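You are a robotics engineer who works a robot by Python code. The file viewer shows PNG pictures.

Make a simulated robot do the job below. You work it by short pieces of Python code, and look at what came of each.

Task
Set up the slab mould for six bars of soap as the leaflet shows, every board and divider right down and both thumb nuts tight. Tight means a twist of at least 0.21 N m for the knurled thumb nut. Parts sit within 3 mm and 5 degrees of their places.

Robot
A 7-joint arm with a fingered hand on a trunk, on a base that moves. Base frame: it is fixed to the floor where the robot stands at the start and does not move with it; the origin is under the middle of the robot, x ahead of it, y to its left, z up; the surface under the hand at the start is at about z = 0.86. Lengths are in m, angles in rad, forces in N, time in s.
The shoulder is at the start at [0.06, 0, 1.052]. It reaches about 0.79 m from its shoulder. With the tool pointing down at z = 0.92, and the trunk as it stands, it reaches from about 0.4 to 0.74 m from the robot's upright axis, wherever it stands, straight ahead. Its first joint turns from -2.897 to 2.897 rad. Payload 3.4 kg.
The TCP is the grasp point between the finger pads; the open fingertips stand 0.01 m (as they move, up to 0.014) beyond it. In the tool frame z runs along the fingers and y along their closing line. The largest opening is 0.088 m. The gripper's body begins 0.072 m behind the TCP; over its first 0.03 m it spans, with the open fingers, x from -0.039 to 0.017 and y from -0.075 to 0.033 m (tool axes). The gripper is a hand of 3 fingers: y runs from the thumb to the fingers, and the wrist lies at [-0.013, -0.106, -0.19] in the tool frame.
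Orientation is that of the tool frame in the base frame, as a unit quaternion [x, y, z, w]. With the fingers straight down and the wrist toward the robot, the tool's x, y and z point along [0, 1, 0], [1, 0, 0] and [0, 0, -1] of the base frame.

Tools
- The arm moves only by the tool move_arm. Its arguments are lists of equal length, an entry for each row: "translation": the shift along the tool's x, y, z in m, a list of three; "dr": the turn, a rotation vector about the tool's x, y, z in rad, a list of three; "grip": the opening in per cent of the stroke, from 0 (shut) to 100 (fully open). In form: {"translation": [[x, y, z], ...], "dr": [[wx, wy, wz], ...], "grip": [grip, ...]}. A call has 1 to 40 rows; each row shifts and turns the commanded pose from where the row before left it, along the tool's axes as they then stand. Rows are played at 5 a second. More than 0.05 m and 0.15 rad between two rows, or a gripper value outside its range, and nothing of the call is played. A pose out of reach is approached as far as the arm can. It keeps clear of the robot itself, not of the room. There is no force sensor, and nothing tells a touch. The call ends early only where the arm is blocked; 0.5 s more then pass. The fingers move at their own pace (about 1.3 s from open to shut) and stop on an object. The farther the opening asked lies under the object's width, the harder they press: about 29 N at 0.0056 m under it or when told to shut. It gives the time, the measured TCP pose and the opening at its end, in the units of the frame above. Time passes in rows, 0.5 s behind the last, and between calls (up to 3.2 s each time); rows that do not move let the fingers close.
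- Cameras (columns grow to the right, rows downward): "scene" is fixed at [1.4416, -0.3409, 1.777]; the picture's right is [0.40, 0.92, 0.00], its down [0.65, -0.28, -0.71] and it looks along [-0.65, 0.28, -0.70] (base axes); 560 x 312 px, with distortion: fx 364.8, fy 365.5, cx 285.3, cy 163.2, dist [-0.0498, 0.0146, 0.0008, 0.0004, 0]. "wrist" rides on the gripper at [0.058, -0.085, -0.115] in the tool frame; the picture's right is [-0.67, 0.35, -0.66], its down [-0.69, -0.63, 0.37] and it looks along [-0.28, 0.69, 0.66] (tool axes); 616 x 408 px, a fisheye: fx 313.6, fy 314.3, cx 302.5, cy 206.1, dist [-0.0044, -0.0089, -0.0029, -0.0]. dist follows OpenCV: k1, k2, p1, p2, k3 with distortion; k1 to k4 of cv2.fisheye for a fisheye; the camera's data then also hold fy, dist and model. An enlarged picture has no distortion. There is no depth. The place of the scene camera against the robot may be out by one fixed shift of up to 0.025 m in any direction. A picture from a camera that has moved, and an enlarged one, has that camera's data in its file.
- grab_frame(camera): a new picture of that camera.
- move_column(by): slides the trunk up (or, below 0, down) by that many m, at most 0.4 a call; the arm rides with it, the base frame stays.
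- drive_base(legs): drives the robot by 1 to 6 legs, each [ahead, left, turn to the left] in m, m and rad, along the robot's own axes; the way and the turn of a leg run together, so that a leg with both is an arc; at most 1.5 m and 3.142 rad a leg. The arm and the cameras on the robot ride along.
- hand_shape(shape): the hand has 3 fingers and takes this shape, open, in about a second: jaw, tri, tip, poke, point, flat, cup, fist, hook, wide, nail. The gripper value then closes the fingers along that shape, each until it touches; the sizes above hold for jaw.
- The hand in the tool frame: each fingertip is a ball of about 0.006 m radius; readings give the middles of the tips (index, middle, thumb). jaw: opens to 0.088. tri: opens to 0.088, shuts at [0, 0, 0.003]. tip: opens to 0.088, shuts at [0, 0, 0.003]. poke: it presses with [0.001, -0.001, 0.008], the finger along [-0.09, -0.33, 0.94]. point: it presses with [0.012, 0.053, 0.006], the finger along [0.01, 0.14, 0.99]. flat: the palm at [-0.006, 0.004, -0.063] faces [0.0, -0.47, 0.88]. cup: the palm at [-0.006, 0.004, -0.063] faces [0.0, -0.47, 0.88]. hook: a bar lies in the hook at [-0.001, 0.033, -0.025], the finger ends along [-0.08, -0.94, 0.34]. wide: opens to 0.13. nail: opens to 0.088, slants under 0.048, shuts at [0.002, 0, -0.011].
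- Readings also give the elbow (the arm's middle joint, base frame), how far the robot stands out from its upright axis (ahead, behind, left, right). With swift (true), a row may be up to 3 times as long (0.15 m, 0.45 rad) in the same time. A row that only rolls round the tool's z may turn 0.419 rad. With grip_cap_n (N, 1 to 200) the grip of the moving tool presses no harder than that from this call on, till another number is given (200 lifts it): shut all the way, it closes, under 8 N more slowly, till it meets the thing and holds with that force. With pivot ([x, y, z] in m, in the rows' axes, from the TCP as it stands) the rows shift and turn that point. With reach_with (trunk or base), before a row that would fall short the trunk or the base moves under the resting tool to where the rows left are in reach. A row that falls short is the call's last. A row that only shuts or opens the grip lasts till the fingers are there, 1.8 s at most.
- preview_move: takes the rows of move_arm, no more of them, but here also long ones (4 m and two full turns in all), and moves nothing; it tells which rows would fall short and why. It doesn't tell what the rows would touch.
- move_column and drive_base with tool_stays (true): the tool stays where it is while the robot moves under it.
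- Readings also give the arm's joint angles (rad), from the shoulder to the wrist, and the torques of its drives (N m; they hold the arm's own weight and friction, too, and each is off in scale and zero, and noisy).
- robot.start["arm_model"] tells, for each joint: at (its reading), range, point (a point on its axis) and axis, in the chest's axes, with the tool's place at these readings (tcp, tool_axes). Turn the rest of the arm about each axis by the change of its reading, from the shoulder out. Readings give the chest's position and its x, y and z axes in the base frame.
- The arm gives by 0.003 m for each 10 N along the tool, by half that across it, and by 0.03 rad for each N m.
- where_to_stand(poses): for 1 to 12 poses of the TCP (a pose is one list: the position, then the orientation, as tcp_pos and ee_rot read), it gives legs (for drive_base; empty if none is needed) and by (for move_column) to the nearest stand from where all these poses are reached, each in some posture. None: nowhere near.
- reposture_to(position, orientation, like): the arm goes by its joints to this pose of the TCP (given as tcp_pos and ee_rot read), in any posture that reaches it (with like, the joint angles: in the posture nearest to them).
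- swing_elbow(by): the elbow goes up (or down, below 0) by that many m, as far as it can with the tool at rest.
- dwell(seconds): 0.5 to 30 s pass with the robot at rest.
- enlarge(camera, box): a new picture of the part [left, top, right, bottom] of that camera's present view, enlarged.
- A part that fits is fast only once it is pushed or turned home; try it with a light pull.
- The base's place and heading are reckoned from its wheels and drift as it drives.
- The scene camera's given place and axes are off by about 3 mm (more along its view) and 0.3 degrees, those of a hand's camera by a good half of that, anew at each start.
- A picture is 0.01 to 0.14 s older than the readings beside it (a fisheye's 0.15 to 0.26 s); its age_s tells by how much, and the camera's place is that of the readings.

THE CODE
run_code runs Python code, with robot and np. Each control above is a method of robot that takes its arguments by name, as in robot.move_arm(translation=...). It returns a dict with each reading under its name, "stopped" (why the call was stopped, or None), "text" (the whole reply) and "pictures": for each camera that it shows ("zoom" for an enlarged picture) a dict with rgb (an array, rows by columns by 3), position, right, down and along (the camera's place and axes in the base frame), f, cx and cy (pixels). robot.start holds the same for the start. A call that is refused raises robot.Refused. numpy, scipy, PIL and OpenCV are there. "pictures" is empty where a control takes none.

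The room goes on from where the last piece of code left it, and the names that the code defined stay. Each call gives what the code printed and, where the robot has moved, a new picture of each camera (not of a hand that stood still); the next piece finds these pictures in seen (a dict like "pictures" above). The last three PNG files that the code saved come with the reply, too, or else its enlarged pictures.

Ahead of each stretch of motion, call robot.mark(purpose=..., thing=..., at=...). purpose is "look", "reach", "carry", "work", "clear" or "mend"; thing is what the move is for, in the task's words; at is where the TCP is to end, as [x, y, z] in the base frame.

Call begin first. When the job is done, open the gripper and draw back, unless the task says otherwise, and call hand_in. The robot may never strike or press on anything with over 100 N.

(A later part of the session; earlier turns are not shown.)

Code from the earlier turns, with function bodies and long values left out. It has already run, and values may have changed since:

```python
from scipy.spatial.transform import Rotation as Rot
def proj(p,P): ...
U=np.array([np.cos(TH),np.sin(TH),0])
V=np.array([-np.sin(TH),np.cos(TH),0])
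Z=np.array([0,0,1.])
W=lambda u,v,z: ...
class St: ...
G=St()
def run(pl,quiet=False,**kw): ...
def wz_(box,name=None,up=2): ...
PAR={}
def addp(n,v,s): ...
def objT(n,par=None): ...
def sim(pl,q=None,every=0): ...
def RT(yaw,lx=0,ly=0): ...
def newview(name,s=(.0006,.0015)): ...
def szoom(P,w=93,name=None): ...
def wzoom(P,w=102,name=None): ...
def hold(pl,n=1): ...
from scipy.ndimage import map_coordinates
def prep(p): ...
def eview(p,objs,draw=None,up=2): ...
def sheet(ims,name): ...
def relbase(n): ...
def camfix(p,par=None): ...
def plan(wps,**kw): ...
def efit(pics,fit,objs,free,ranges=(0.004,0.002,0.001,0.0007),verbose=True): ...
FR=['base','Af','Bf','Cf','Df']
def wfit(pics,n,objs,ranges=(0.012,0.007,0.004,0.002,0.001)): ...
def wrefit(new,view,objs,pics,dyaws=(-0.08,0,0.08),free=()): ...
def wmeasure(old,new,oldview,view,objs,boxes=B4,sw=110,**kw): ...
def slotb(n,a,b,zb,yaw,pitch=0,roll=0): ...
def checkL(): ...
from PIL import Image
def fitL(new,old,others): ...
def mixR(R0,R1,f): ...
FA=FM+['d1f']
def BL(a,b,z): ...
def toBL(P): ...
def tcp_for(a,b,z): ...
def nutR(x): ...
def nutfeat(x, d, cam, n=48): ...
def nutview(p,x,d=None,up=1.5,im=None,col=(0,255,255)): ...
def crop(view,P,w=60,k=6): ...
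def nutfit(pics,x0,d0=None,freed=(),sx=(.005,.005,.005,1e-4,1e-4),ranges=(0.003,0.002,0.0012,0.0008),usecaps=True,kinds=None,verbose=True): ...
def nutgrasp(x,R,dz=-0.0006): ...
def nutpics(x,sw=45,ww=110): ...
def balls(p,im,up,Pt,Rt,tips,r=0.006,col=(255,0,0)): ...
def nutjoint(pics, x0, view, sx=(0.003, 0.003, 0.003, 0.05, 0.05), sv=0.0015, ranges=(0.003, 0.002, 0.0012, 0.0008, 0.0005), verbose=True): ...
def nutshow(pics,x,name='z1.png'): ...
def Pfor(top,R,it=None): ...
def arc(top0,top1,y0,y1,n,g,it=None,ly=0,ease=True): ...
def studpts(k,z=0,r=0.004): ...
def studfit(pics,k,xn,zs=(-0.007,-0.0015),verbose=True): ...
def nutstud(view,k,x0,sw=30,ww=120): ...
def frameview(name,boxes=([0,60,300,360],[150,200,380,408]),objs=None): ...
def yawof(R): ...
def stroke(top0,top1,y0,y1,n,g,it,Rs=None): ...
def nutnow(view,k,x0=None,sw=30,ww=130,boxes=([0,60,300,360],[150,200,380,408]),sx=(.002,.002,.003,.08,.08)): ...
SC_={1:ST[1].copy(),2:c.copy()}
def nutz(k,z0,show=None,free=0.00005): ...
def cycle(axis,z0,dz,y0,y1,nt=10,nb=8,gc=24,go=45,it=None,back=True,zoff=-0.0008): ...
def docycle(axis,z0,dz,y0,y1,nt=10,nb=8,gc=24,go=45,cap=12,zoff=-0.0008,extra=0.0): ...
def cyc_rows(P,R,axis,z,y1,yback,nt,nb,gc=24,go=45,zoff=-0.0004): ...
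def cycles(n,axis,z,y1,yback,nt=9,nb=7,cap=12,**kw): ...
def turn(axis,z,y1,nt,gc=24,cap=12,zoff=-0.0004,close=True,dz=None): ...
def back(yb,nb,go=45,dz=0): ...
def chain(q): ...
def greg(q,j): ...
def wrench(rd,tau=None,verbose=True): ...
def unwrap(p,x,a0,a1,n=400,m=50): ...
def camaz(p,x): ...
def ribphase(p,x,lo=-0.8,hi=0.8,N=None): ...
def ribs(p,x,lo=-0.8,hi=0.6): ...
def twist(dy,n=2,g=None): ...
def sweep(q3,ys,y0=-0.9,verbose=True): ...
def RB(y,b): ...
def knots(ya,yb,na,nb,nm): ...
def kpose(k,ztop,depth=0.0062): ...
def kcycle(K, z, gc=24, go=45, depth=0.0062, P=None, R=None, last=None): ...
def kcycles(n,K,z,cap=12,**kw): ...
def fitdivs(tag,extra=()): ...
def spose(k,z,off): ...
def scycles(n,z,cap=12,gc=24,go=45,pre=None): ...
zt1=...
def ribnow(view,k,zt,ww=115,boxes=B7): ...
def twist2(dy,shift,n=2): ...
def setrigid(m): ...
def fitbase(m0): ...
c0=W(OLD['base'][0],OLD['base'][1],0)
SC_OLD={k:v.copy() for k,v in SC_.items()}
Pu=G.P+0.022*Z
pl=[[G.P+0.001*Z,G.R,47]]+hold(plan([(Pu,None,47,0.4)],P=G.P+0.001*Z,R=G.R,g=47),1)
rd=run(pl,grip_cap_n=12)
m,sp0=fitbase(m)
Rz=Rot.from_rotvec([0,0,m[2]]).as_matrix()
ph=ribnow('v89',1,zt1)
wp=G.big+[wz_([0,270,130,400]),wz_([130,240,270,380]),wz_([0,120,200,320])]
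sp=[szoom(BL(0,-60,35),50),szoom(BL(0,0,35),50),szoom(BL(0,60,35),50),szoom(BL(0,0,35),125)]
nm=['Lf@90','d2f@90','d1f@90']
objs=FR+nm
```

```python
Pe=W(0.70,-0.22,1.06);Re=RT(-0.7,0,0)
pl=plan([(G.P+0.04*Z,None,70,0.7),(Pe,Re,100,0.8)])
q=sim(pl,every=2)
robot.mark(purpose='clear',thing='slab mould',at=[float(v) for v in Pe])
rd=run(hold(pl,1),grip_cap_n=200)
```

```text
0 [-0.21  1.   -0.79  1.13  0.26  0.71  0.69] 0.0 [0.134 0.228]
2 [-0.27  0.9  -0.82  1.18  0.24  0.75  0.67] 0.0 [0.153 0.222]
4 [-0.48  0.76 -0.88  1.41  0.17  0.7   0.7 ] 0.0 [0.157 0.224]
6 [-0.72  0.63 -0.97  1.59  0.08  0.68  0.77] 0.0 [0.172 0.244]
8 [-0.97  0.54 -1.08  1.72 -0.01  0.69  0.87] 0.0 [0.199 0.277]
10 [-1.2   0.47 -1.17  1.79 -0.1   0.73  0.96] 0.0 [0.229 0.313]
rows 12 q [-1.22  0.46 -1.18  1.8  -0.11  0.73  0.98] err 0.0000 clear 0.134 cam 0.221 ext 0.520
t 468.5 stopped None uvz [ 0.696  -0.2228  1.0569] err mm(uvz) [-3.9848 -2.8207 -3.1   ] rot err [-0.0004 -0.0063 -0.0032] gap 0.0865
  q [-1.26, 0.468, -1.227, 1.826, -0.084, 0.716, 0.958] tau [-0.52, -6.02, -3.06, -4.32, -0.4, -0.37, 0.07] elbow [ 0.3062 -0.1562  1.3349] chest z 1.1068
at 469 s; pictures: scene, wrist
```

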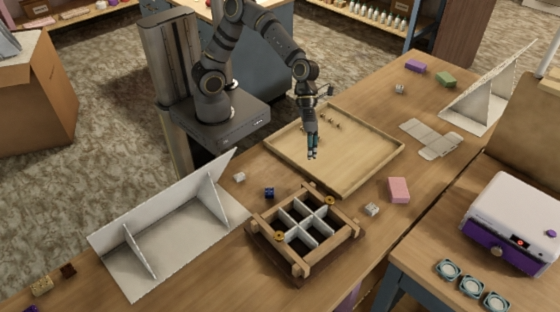

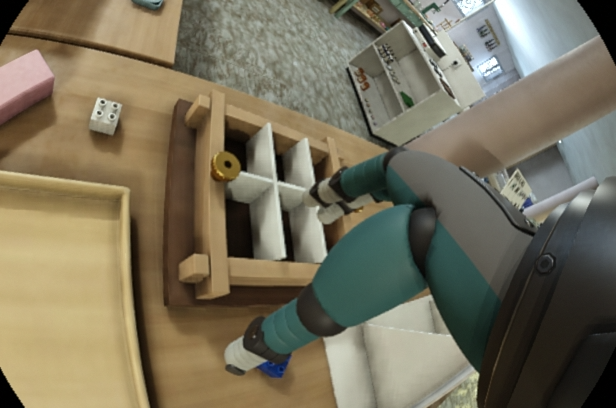

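```python
m,sp0=fitbase(m);tb,Rb=objT('base')
Rz=Rot.from_rotvec([0,0,m[2]]).as_matrix()
for k in (1,2): SC_[k]=c0+Rz@(SC_OLD[k]-c0)+m[0]*U+m[1]*V
sp=[szoom(BL(a,b,30),70) for a,b in ((0,-70),(0,70),(-80,-60),(80,-60),(-80,60),(80,60),(0,0))]
nm=[k+'@91' for k in ('Af','Bf','Cf','Df','Lf','d2f','d1f')]
for v in nm:
    k=v[:-3];src=PAR[k+'@89'] if k+'@89' in PAR else PAR[k];x=np.r_[src,0,0][:6]
    addp(v,x,[.001,.001,.001,.02,.03,.02] if k[0] in 'ABCD' else [.002,.002,.0007,.03,.1,.01])
objs=['base']+nm
efit(sp,nm,objs,nm,ranges=(0.002,0.0015,0.001,0.0007),verbose=False)
for v in nm: relbase(v)
for k in (1,2): print('nut on stud',k,'top %.2f'%((nutz(k,0.9473)-0.8838)*1000))
s=szoom(BL(0,0,25),140)
sheet([np.array(Image.fromarray(s['rgb']).resize((1400,780),Image.LANCZOS))],'z1.png')
a=robot.start['pictures']['scene']['rgb'];b=robot.grab_frame(camera='scene')['pictures']['scene']['rgb']
Image.fromarray(np.vstack([a,b])).resize((1120,1248),Image.LANCZOS).save('z2.png')
```

```text
mould moved [-0.0088 -0.0053 -0.0707]
Af@91 top [-92.9   0.7  40.1] yaw 1.5672 roll 0.0932 pitch -0.0020 bottom ends [-96.6 123.4  -3.5] [ -97.4 -121.8   -4. ]
Bf@91 top [94.2  0.3 40.2] yaw 1.5663 roll 0.0238 pitch -0.0026 bottom ends [ 93.7 122.9  -3.4] [  92.6 -122.2   -4.1]
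Cf@91 top [ -0.3 -97.8  40.2] yaw 0.0009 roll -0.0137 pitch 0.0022 bottom ends [117.7 -98.2  -0. ] [-118.5  -98.5    0.5]
Df@91 top [ 0.8 98.3 40.6] yaw 0.0011 roll -0.0065 pitch 0.0036 bottom ends [118.8  98.2   0.2] [-117.4   97.9    1.1]
Lf@91 top [ 2.3  0.5 52.9] yaw 1.5680 roll 0.0435 pitch -0.0091 bottom ends [ 0.2 89.3 -2.2] [ -0.3 -87.2  -3.8]
d2f@91 top [  1.5 -30.1  53.1] yaw 0.0053 roll -0.0033 pitch 0.0037 bottom ends [ 85.  -29.9   0.8] [-82.4 -30.8   1.4]
d1f@91 top [ 1.3 31.5 52.9] yaw 0.0109 roll -0.0034 pitch 0.0034 bottom ends [84.8 32.3  0.6] [-82.6  30.4   1.2]
nut on stud 1 top 62.85
nut on stud 2 top 63.50
at 469 s; pictures: z1.png, z2.png
```

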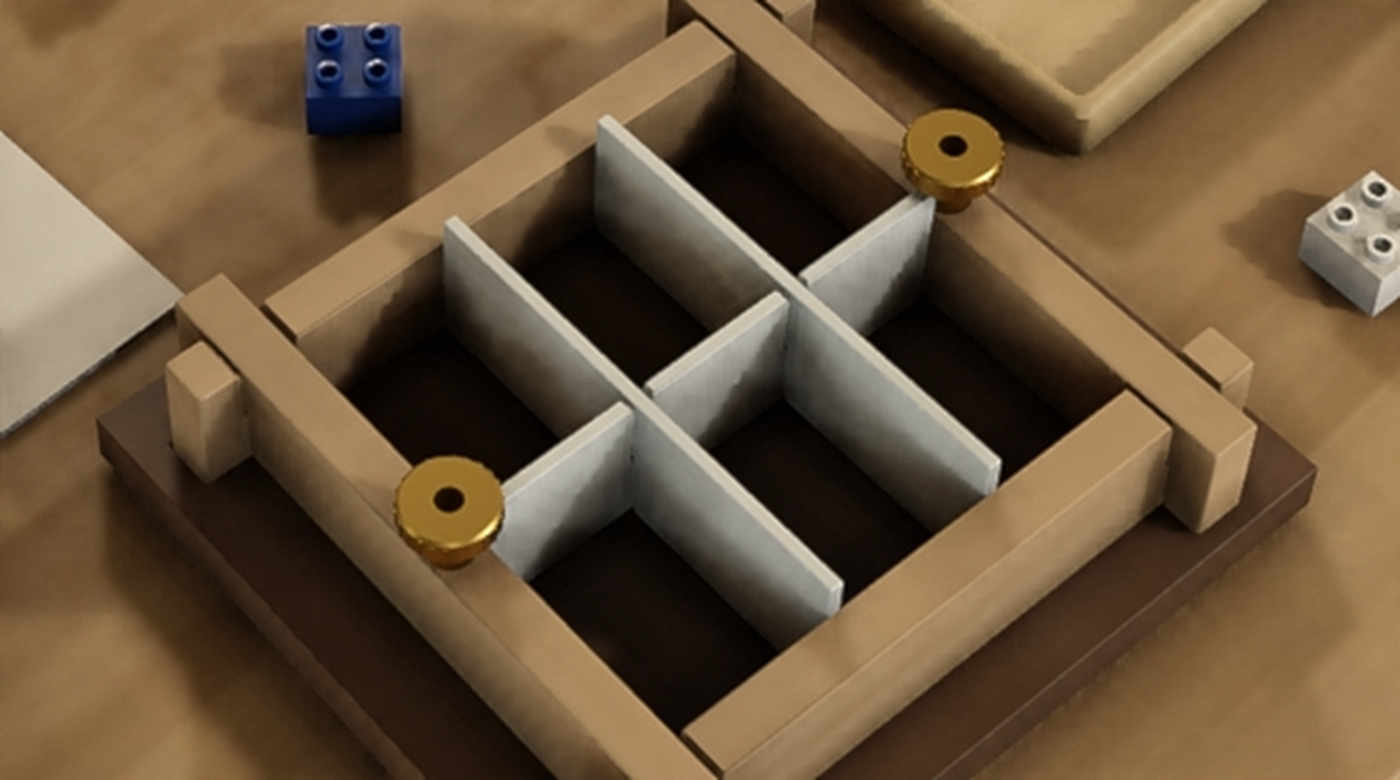

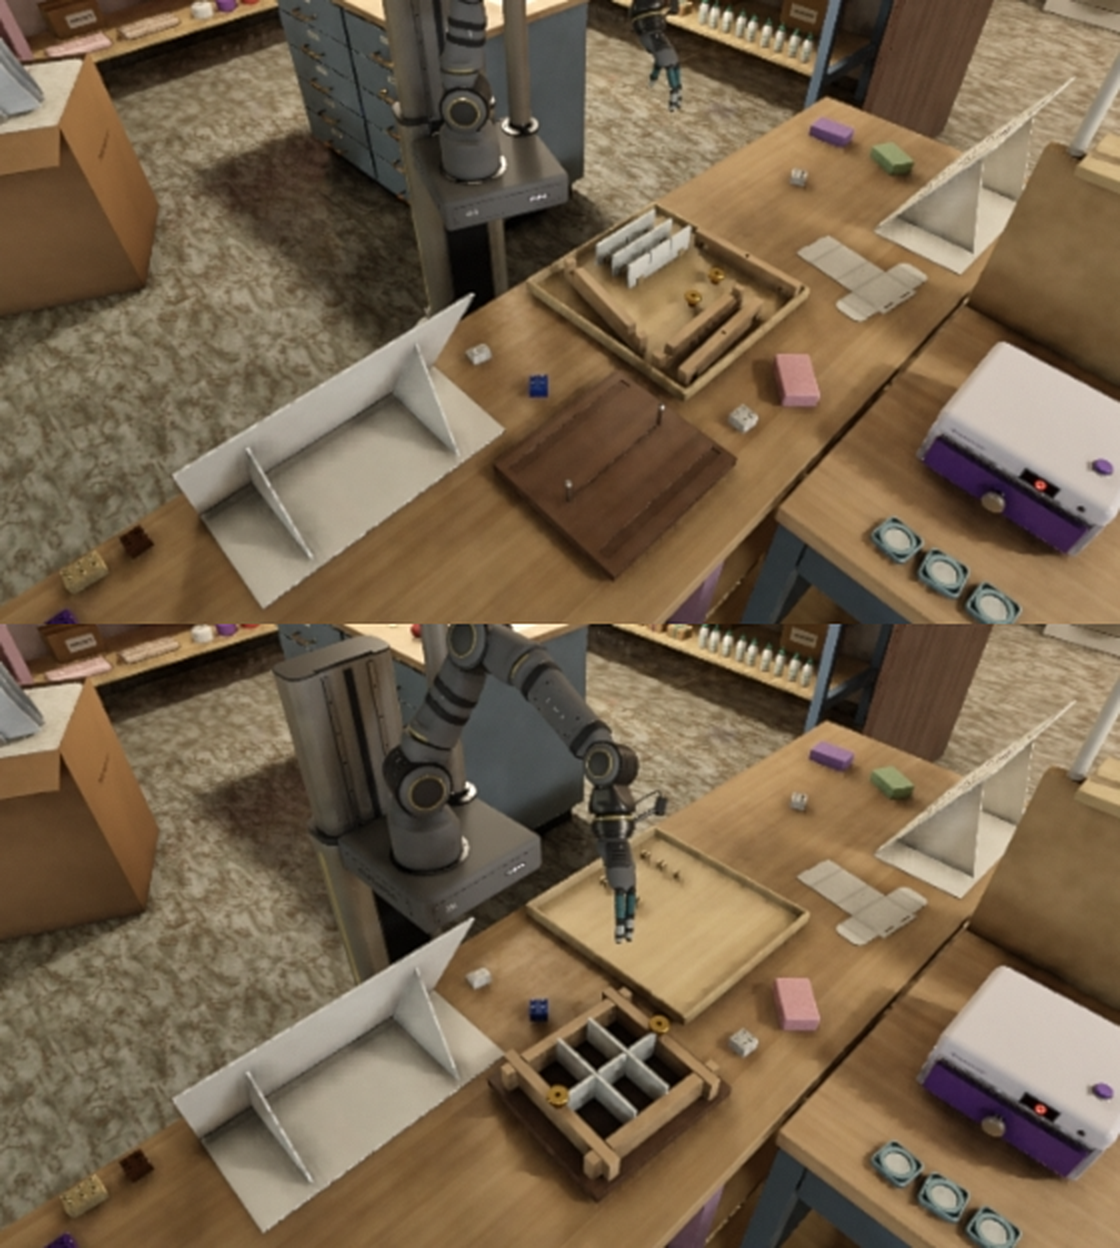

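```python
newview('v92',s=(0.002,0.004))
wp=[wz_([150,80,350,320]),wz_([160,220,340,320]),wz_([160,80,270,200]),wz_([200,110,330,270])]
efit(wp,FR,FA,['v92'],ranges=(0.005,0.003,0.002,0.001),verbose=False)
nm=[k+'@92' for k in ('Af','Bf','Cf','Df','Lf','d2f','d1f')]
for v in nm:
    k=v[:-3];src=PAR[k+'@89'] if k+'@89' in PAR else PAR[k];x=np.r_[src,0,0][:6]
    addp(v,x,[.001,.001,.001,.02,.05,.02] if k[0] in 'ABCD' else [.002,.002,.0007,.03,.1,.01])
objs=['base']+nm
efit(sp+wp,objs,objs,nm+['v92'],ranges=(0.0015,0.001,0.0007),verbose=False)
for v in nm: relbase(v)
sheet([eview(p,objs,up=1.2) for p in wp[:2]],'z1.png')
e=[szoom(BL(-94,-115,20),26),szoom(BL(94,-115,20),26),szoom(BL(94,115,20),26)]
sheet([eview(p,objs,up=1.1) for p in e],'z2.png')
```

```text
Af@92 top [-93.1   0.1  41. ] yaw 1.5687 roll -0.0109 pitch 0.0015 bottom ends [-92.4 122.6  -3.2] [ -92.9 -122.5   -2.8]
Bf@92 top [94.2  0.1 40.5] yaw 1.5672 roll -0.0099 pitch -0.0003 bottom ends [ 95.1 122.7  -3.5] [  94.2 -122.5   -3.6]
Cf@92 top [ -0.1 -97.9  40.4] yaw 0.0010 roll -0.0143 pitch 0.0022 bottom ends [117.9 -98.3   0.2] [-118.3  -98.6    0.7]
Df@92 top [ 0.9 98.3 40.7] yaw -0.0014 roll -0.0083 pitch 0.0001 bottom ends [119.   97.8   0.7] [-117.1   98.1    0.7]
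Lf@92 top [ 3.1 -0.4 54.4] yaw 1.5627 roll 0.0678 pitch -0.0195 bottom ends [ 0.1 89.   0.3] [ -1.4 -87.5  -3.1]
d2f@92 top [  1.3 -30.1  53. ] yaw 0.0044 roll -0.0034 pitch 0.0019 bottom ends [ 84.9 -29.9   0.8] [-82.5 -30.6   1.1]
d1f@92 top [ 0.8 31.6 52.8] yaw 0.0077 roll -0.0038 pitch -0.0022 bottom ends [84.6 32.   1. ] [-82.8  30.7   0.6]
at 469 s; pictures: z1.png, z2.png
```

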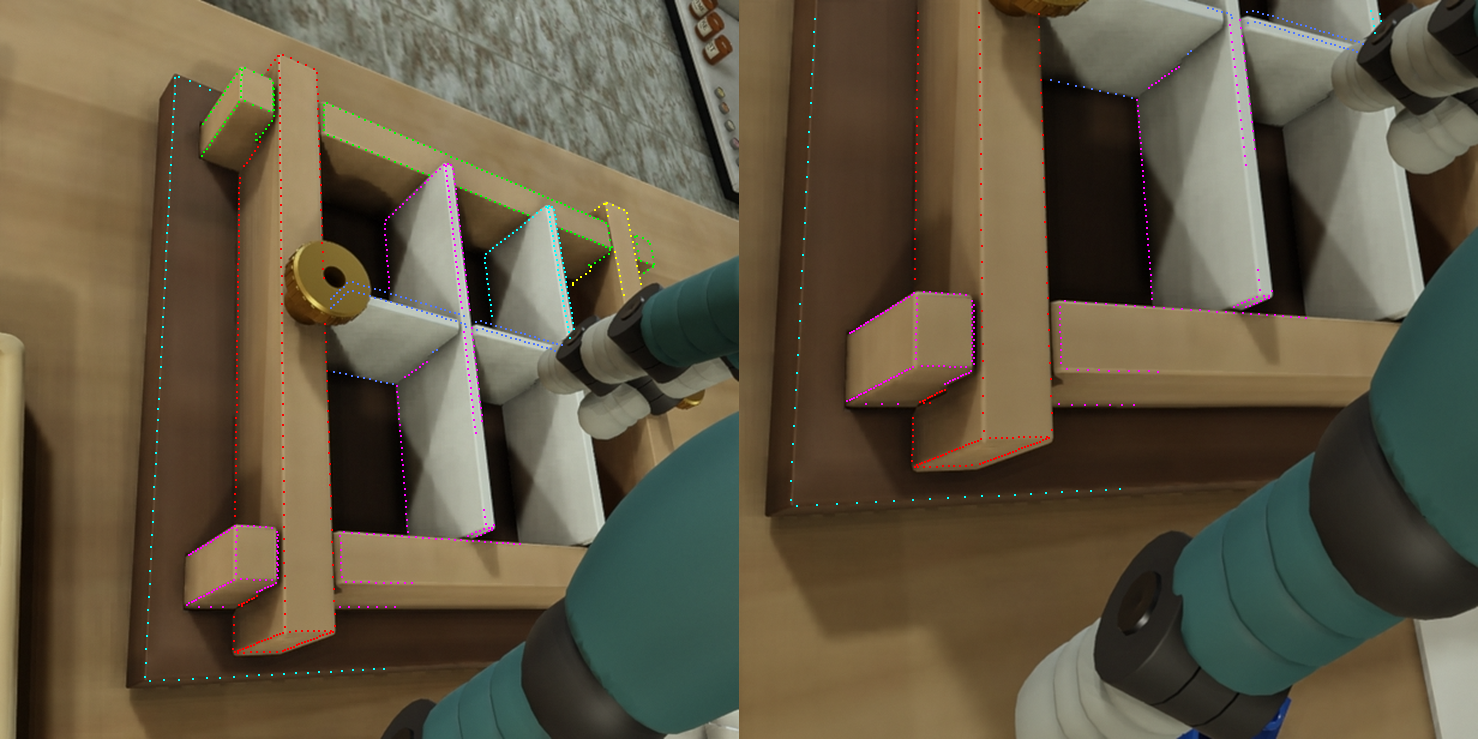

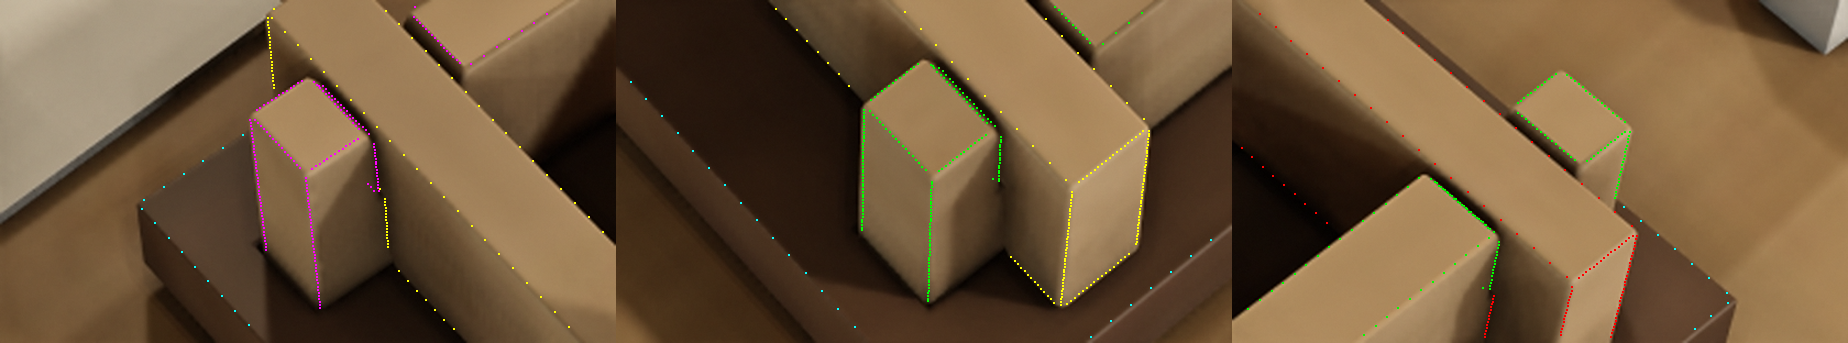

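```python
def edge_a(p,b0,b1,z,a0,a1):
    cam=camfix(p);prep(p);A=np.linspace(a0,a1,161);B=np.linspace(b0,b1,25)
    P=np.array([[BL(a,b,z) for a in A] for b in B]);px=proj(cam,P.reshape(-1,3)).reshape(len(B),len(A),2)
    v=map_coordinates(p['lab'][...,0],[px[...,1],px[...,0]],order=1).mean(0);g=np.gradient(v)
    idx=[i for i in range(1,160) if abs(g[i])>=abs(g[i-1]) and abs(g[i])>abs(g[i+1]) and abs(g[i])>0.18*abs(g).max()]
    return [(round(A[i],2),round(g[i],2)) for i in idx]
ss=[szoom(BL(0,b,35),40) for b in (-58,0,56)]
ww=[wzoom(BL(0,b,30),80) for b in (0,56)]
for nme,p,(b0,b1) in [('scene -58',ss[0],(-70,-42)),('scene 0',ss[1],(-18,18)),('scene 56',ss[2],(42,68)),('wrist 0',ww[0],(-5,18)),('wrist 56',ww[1],(42,68))]:
    print(nme,'top edges at z=52.7:',edge_a(p,b0,b1,52.7,-7,9))
for nme,p,(b0,b1) in [('scene -58',ss[0],(-50,-38)),('scene 0',ss[1],(5,22)),('scene 56',ss[2],(66,80)),('wrist 56',ww[1],(42,65))]:
    print(nme,'foot edge at z=0:',edge_a(p,b0,b1,0,-8,8))
print('cams',toBL(camfix(ss[0])['position']),toBL(camfix(ww[0])['position']))
sheet([p['rgb'] for p in ss],'z1.png');sheet([p['rgb'] for p in ww],'z2.png')
```

```text
scene -58 top edges at z=52.7: [(np.float64(0.5), np.float32(24.71))]
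scene 0 top edges at z=52.7: [(np.float64(0.4), np.float32(24.56))]
scene 56 top edges at z=52.7: [(np.float64(0.2), np.float32(23.15))]
wrist 0 top edges at z=52.7: [(np.float64(-0.5), np.float32(3.56)), (np.float64(4.0), np.float32(-18.5))]
wrist 56 top edges at z=52.7: [(np.float64(0.1), np.float32(4.94)), (np.float64(3.9), np.float32(-16.76))]
scene -58 foot edge at z=0: [(np.float64(-7.0), np.float32(-1.42)), (np.float64(-5.0), np.float32(-0.31)), (np.float64(-4.7), np.float32(-0.29)), (np.float64(-2.6), np.float32(-0.74)), (np.float64(-1.5), np.float32(-0.94)), (np.float64(-0.9), np.float32(-0.91)), (np.float64(0.6), np.float32(-1.04)), (np.float64(1.4), np.float32(-1.48)), (np.float64(3.8), np.float32(-0.92)), (np.float64(5.2), np.float32(0.39))]
scene 0 foot edge at z=0: [(np.float64(-6.9), np.float32(-1.72)), (np.float64(-6.6), np.float32(-1.74)), (np.float64(-4.9), np.float32(-1.64)), (np.float64(-1.4), np.float32(-0.35)), (np.float64(-1.1), np.float32(-0.36)), (np.float64(-0.8), np.float32(-0.35)), (np.float64(0.4), np.float32(-0.62)), (np.float64(1.5), np.float32(-1.26)), (np.float64(3.9), np.float32(-0.78)), (np.float64(5.0), np.float32(0.35))]
scene 56 foot edge at z=0: [(np.float64(-2.2), np.float32(-2.15)), (np.float64(-1.2), np.float32(-2.13)), (np.float64(-0.8), np.float32(-2.15)), (np.float64(4.0), np.float32(-0.67))]
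wrist 56 foot edge at z=0: [(np.float64(-3.5), np.float32(-1.09)), (np.float64(-2.3), np.float32(6.01)), (np.float64(-1.1), np.float32(1.23)), (np.float64(-0.4), np.float32(1.09))]
cams [ 449.2314 -452.6912  912.1494] [-159.6459  226.6956  290.655 ]
at 469 s; pictures: z1.png, z2.png
```

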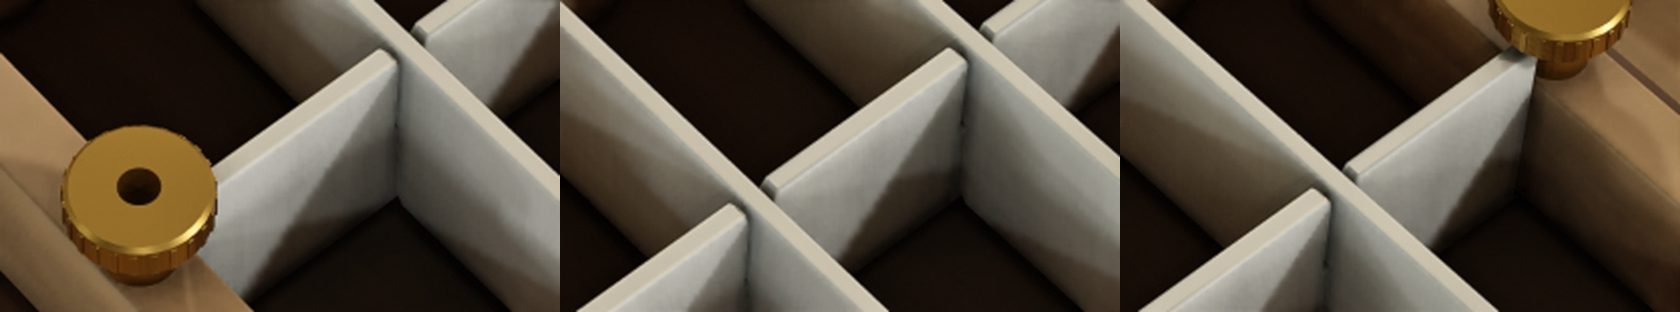

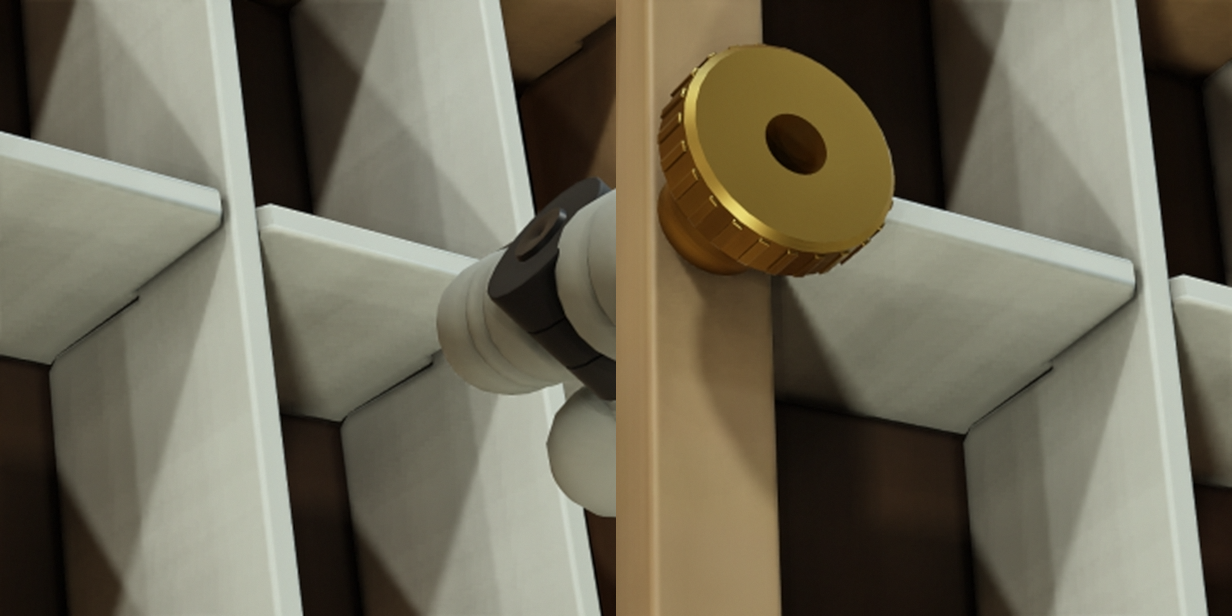

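Request:
hand_in()

```text
Handed in.
```

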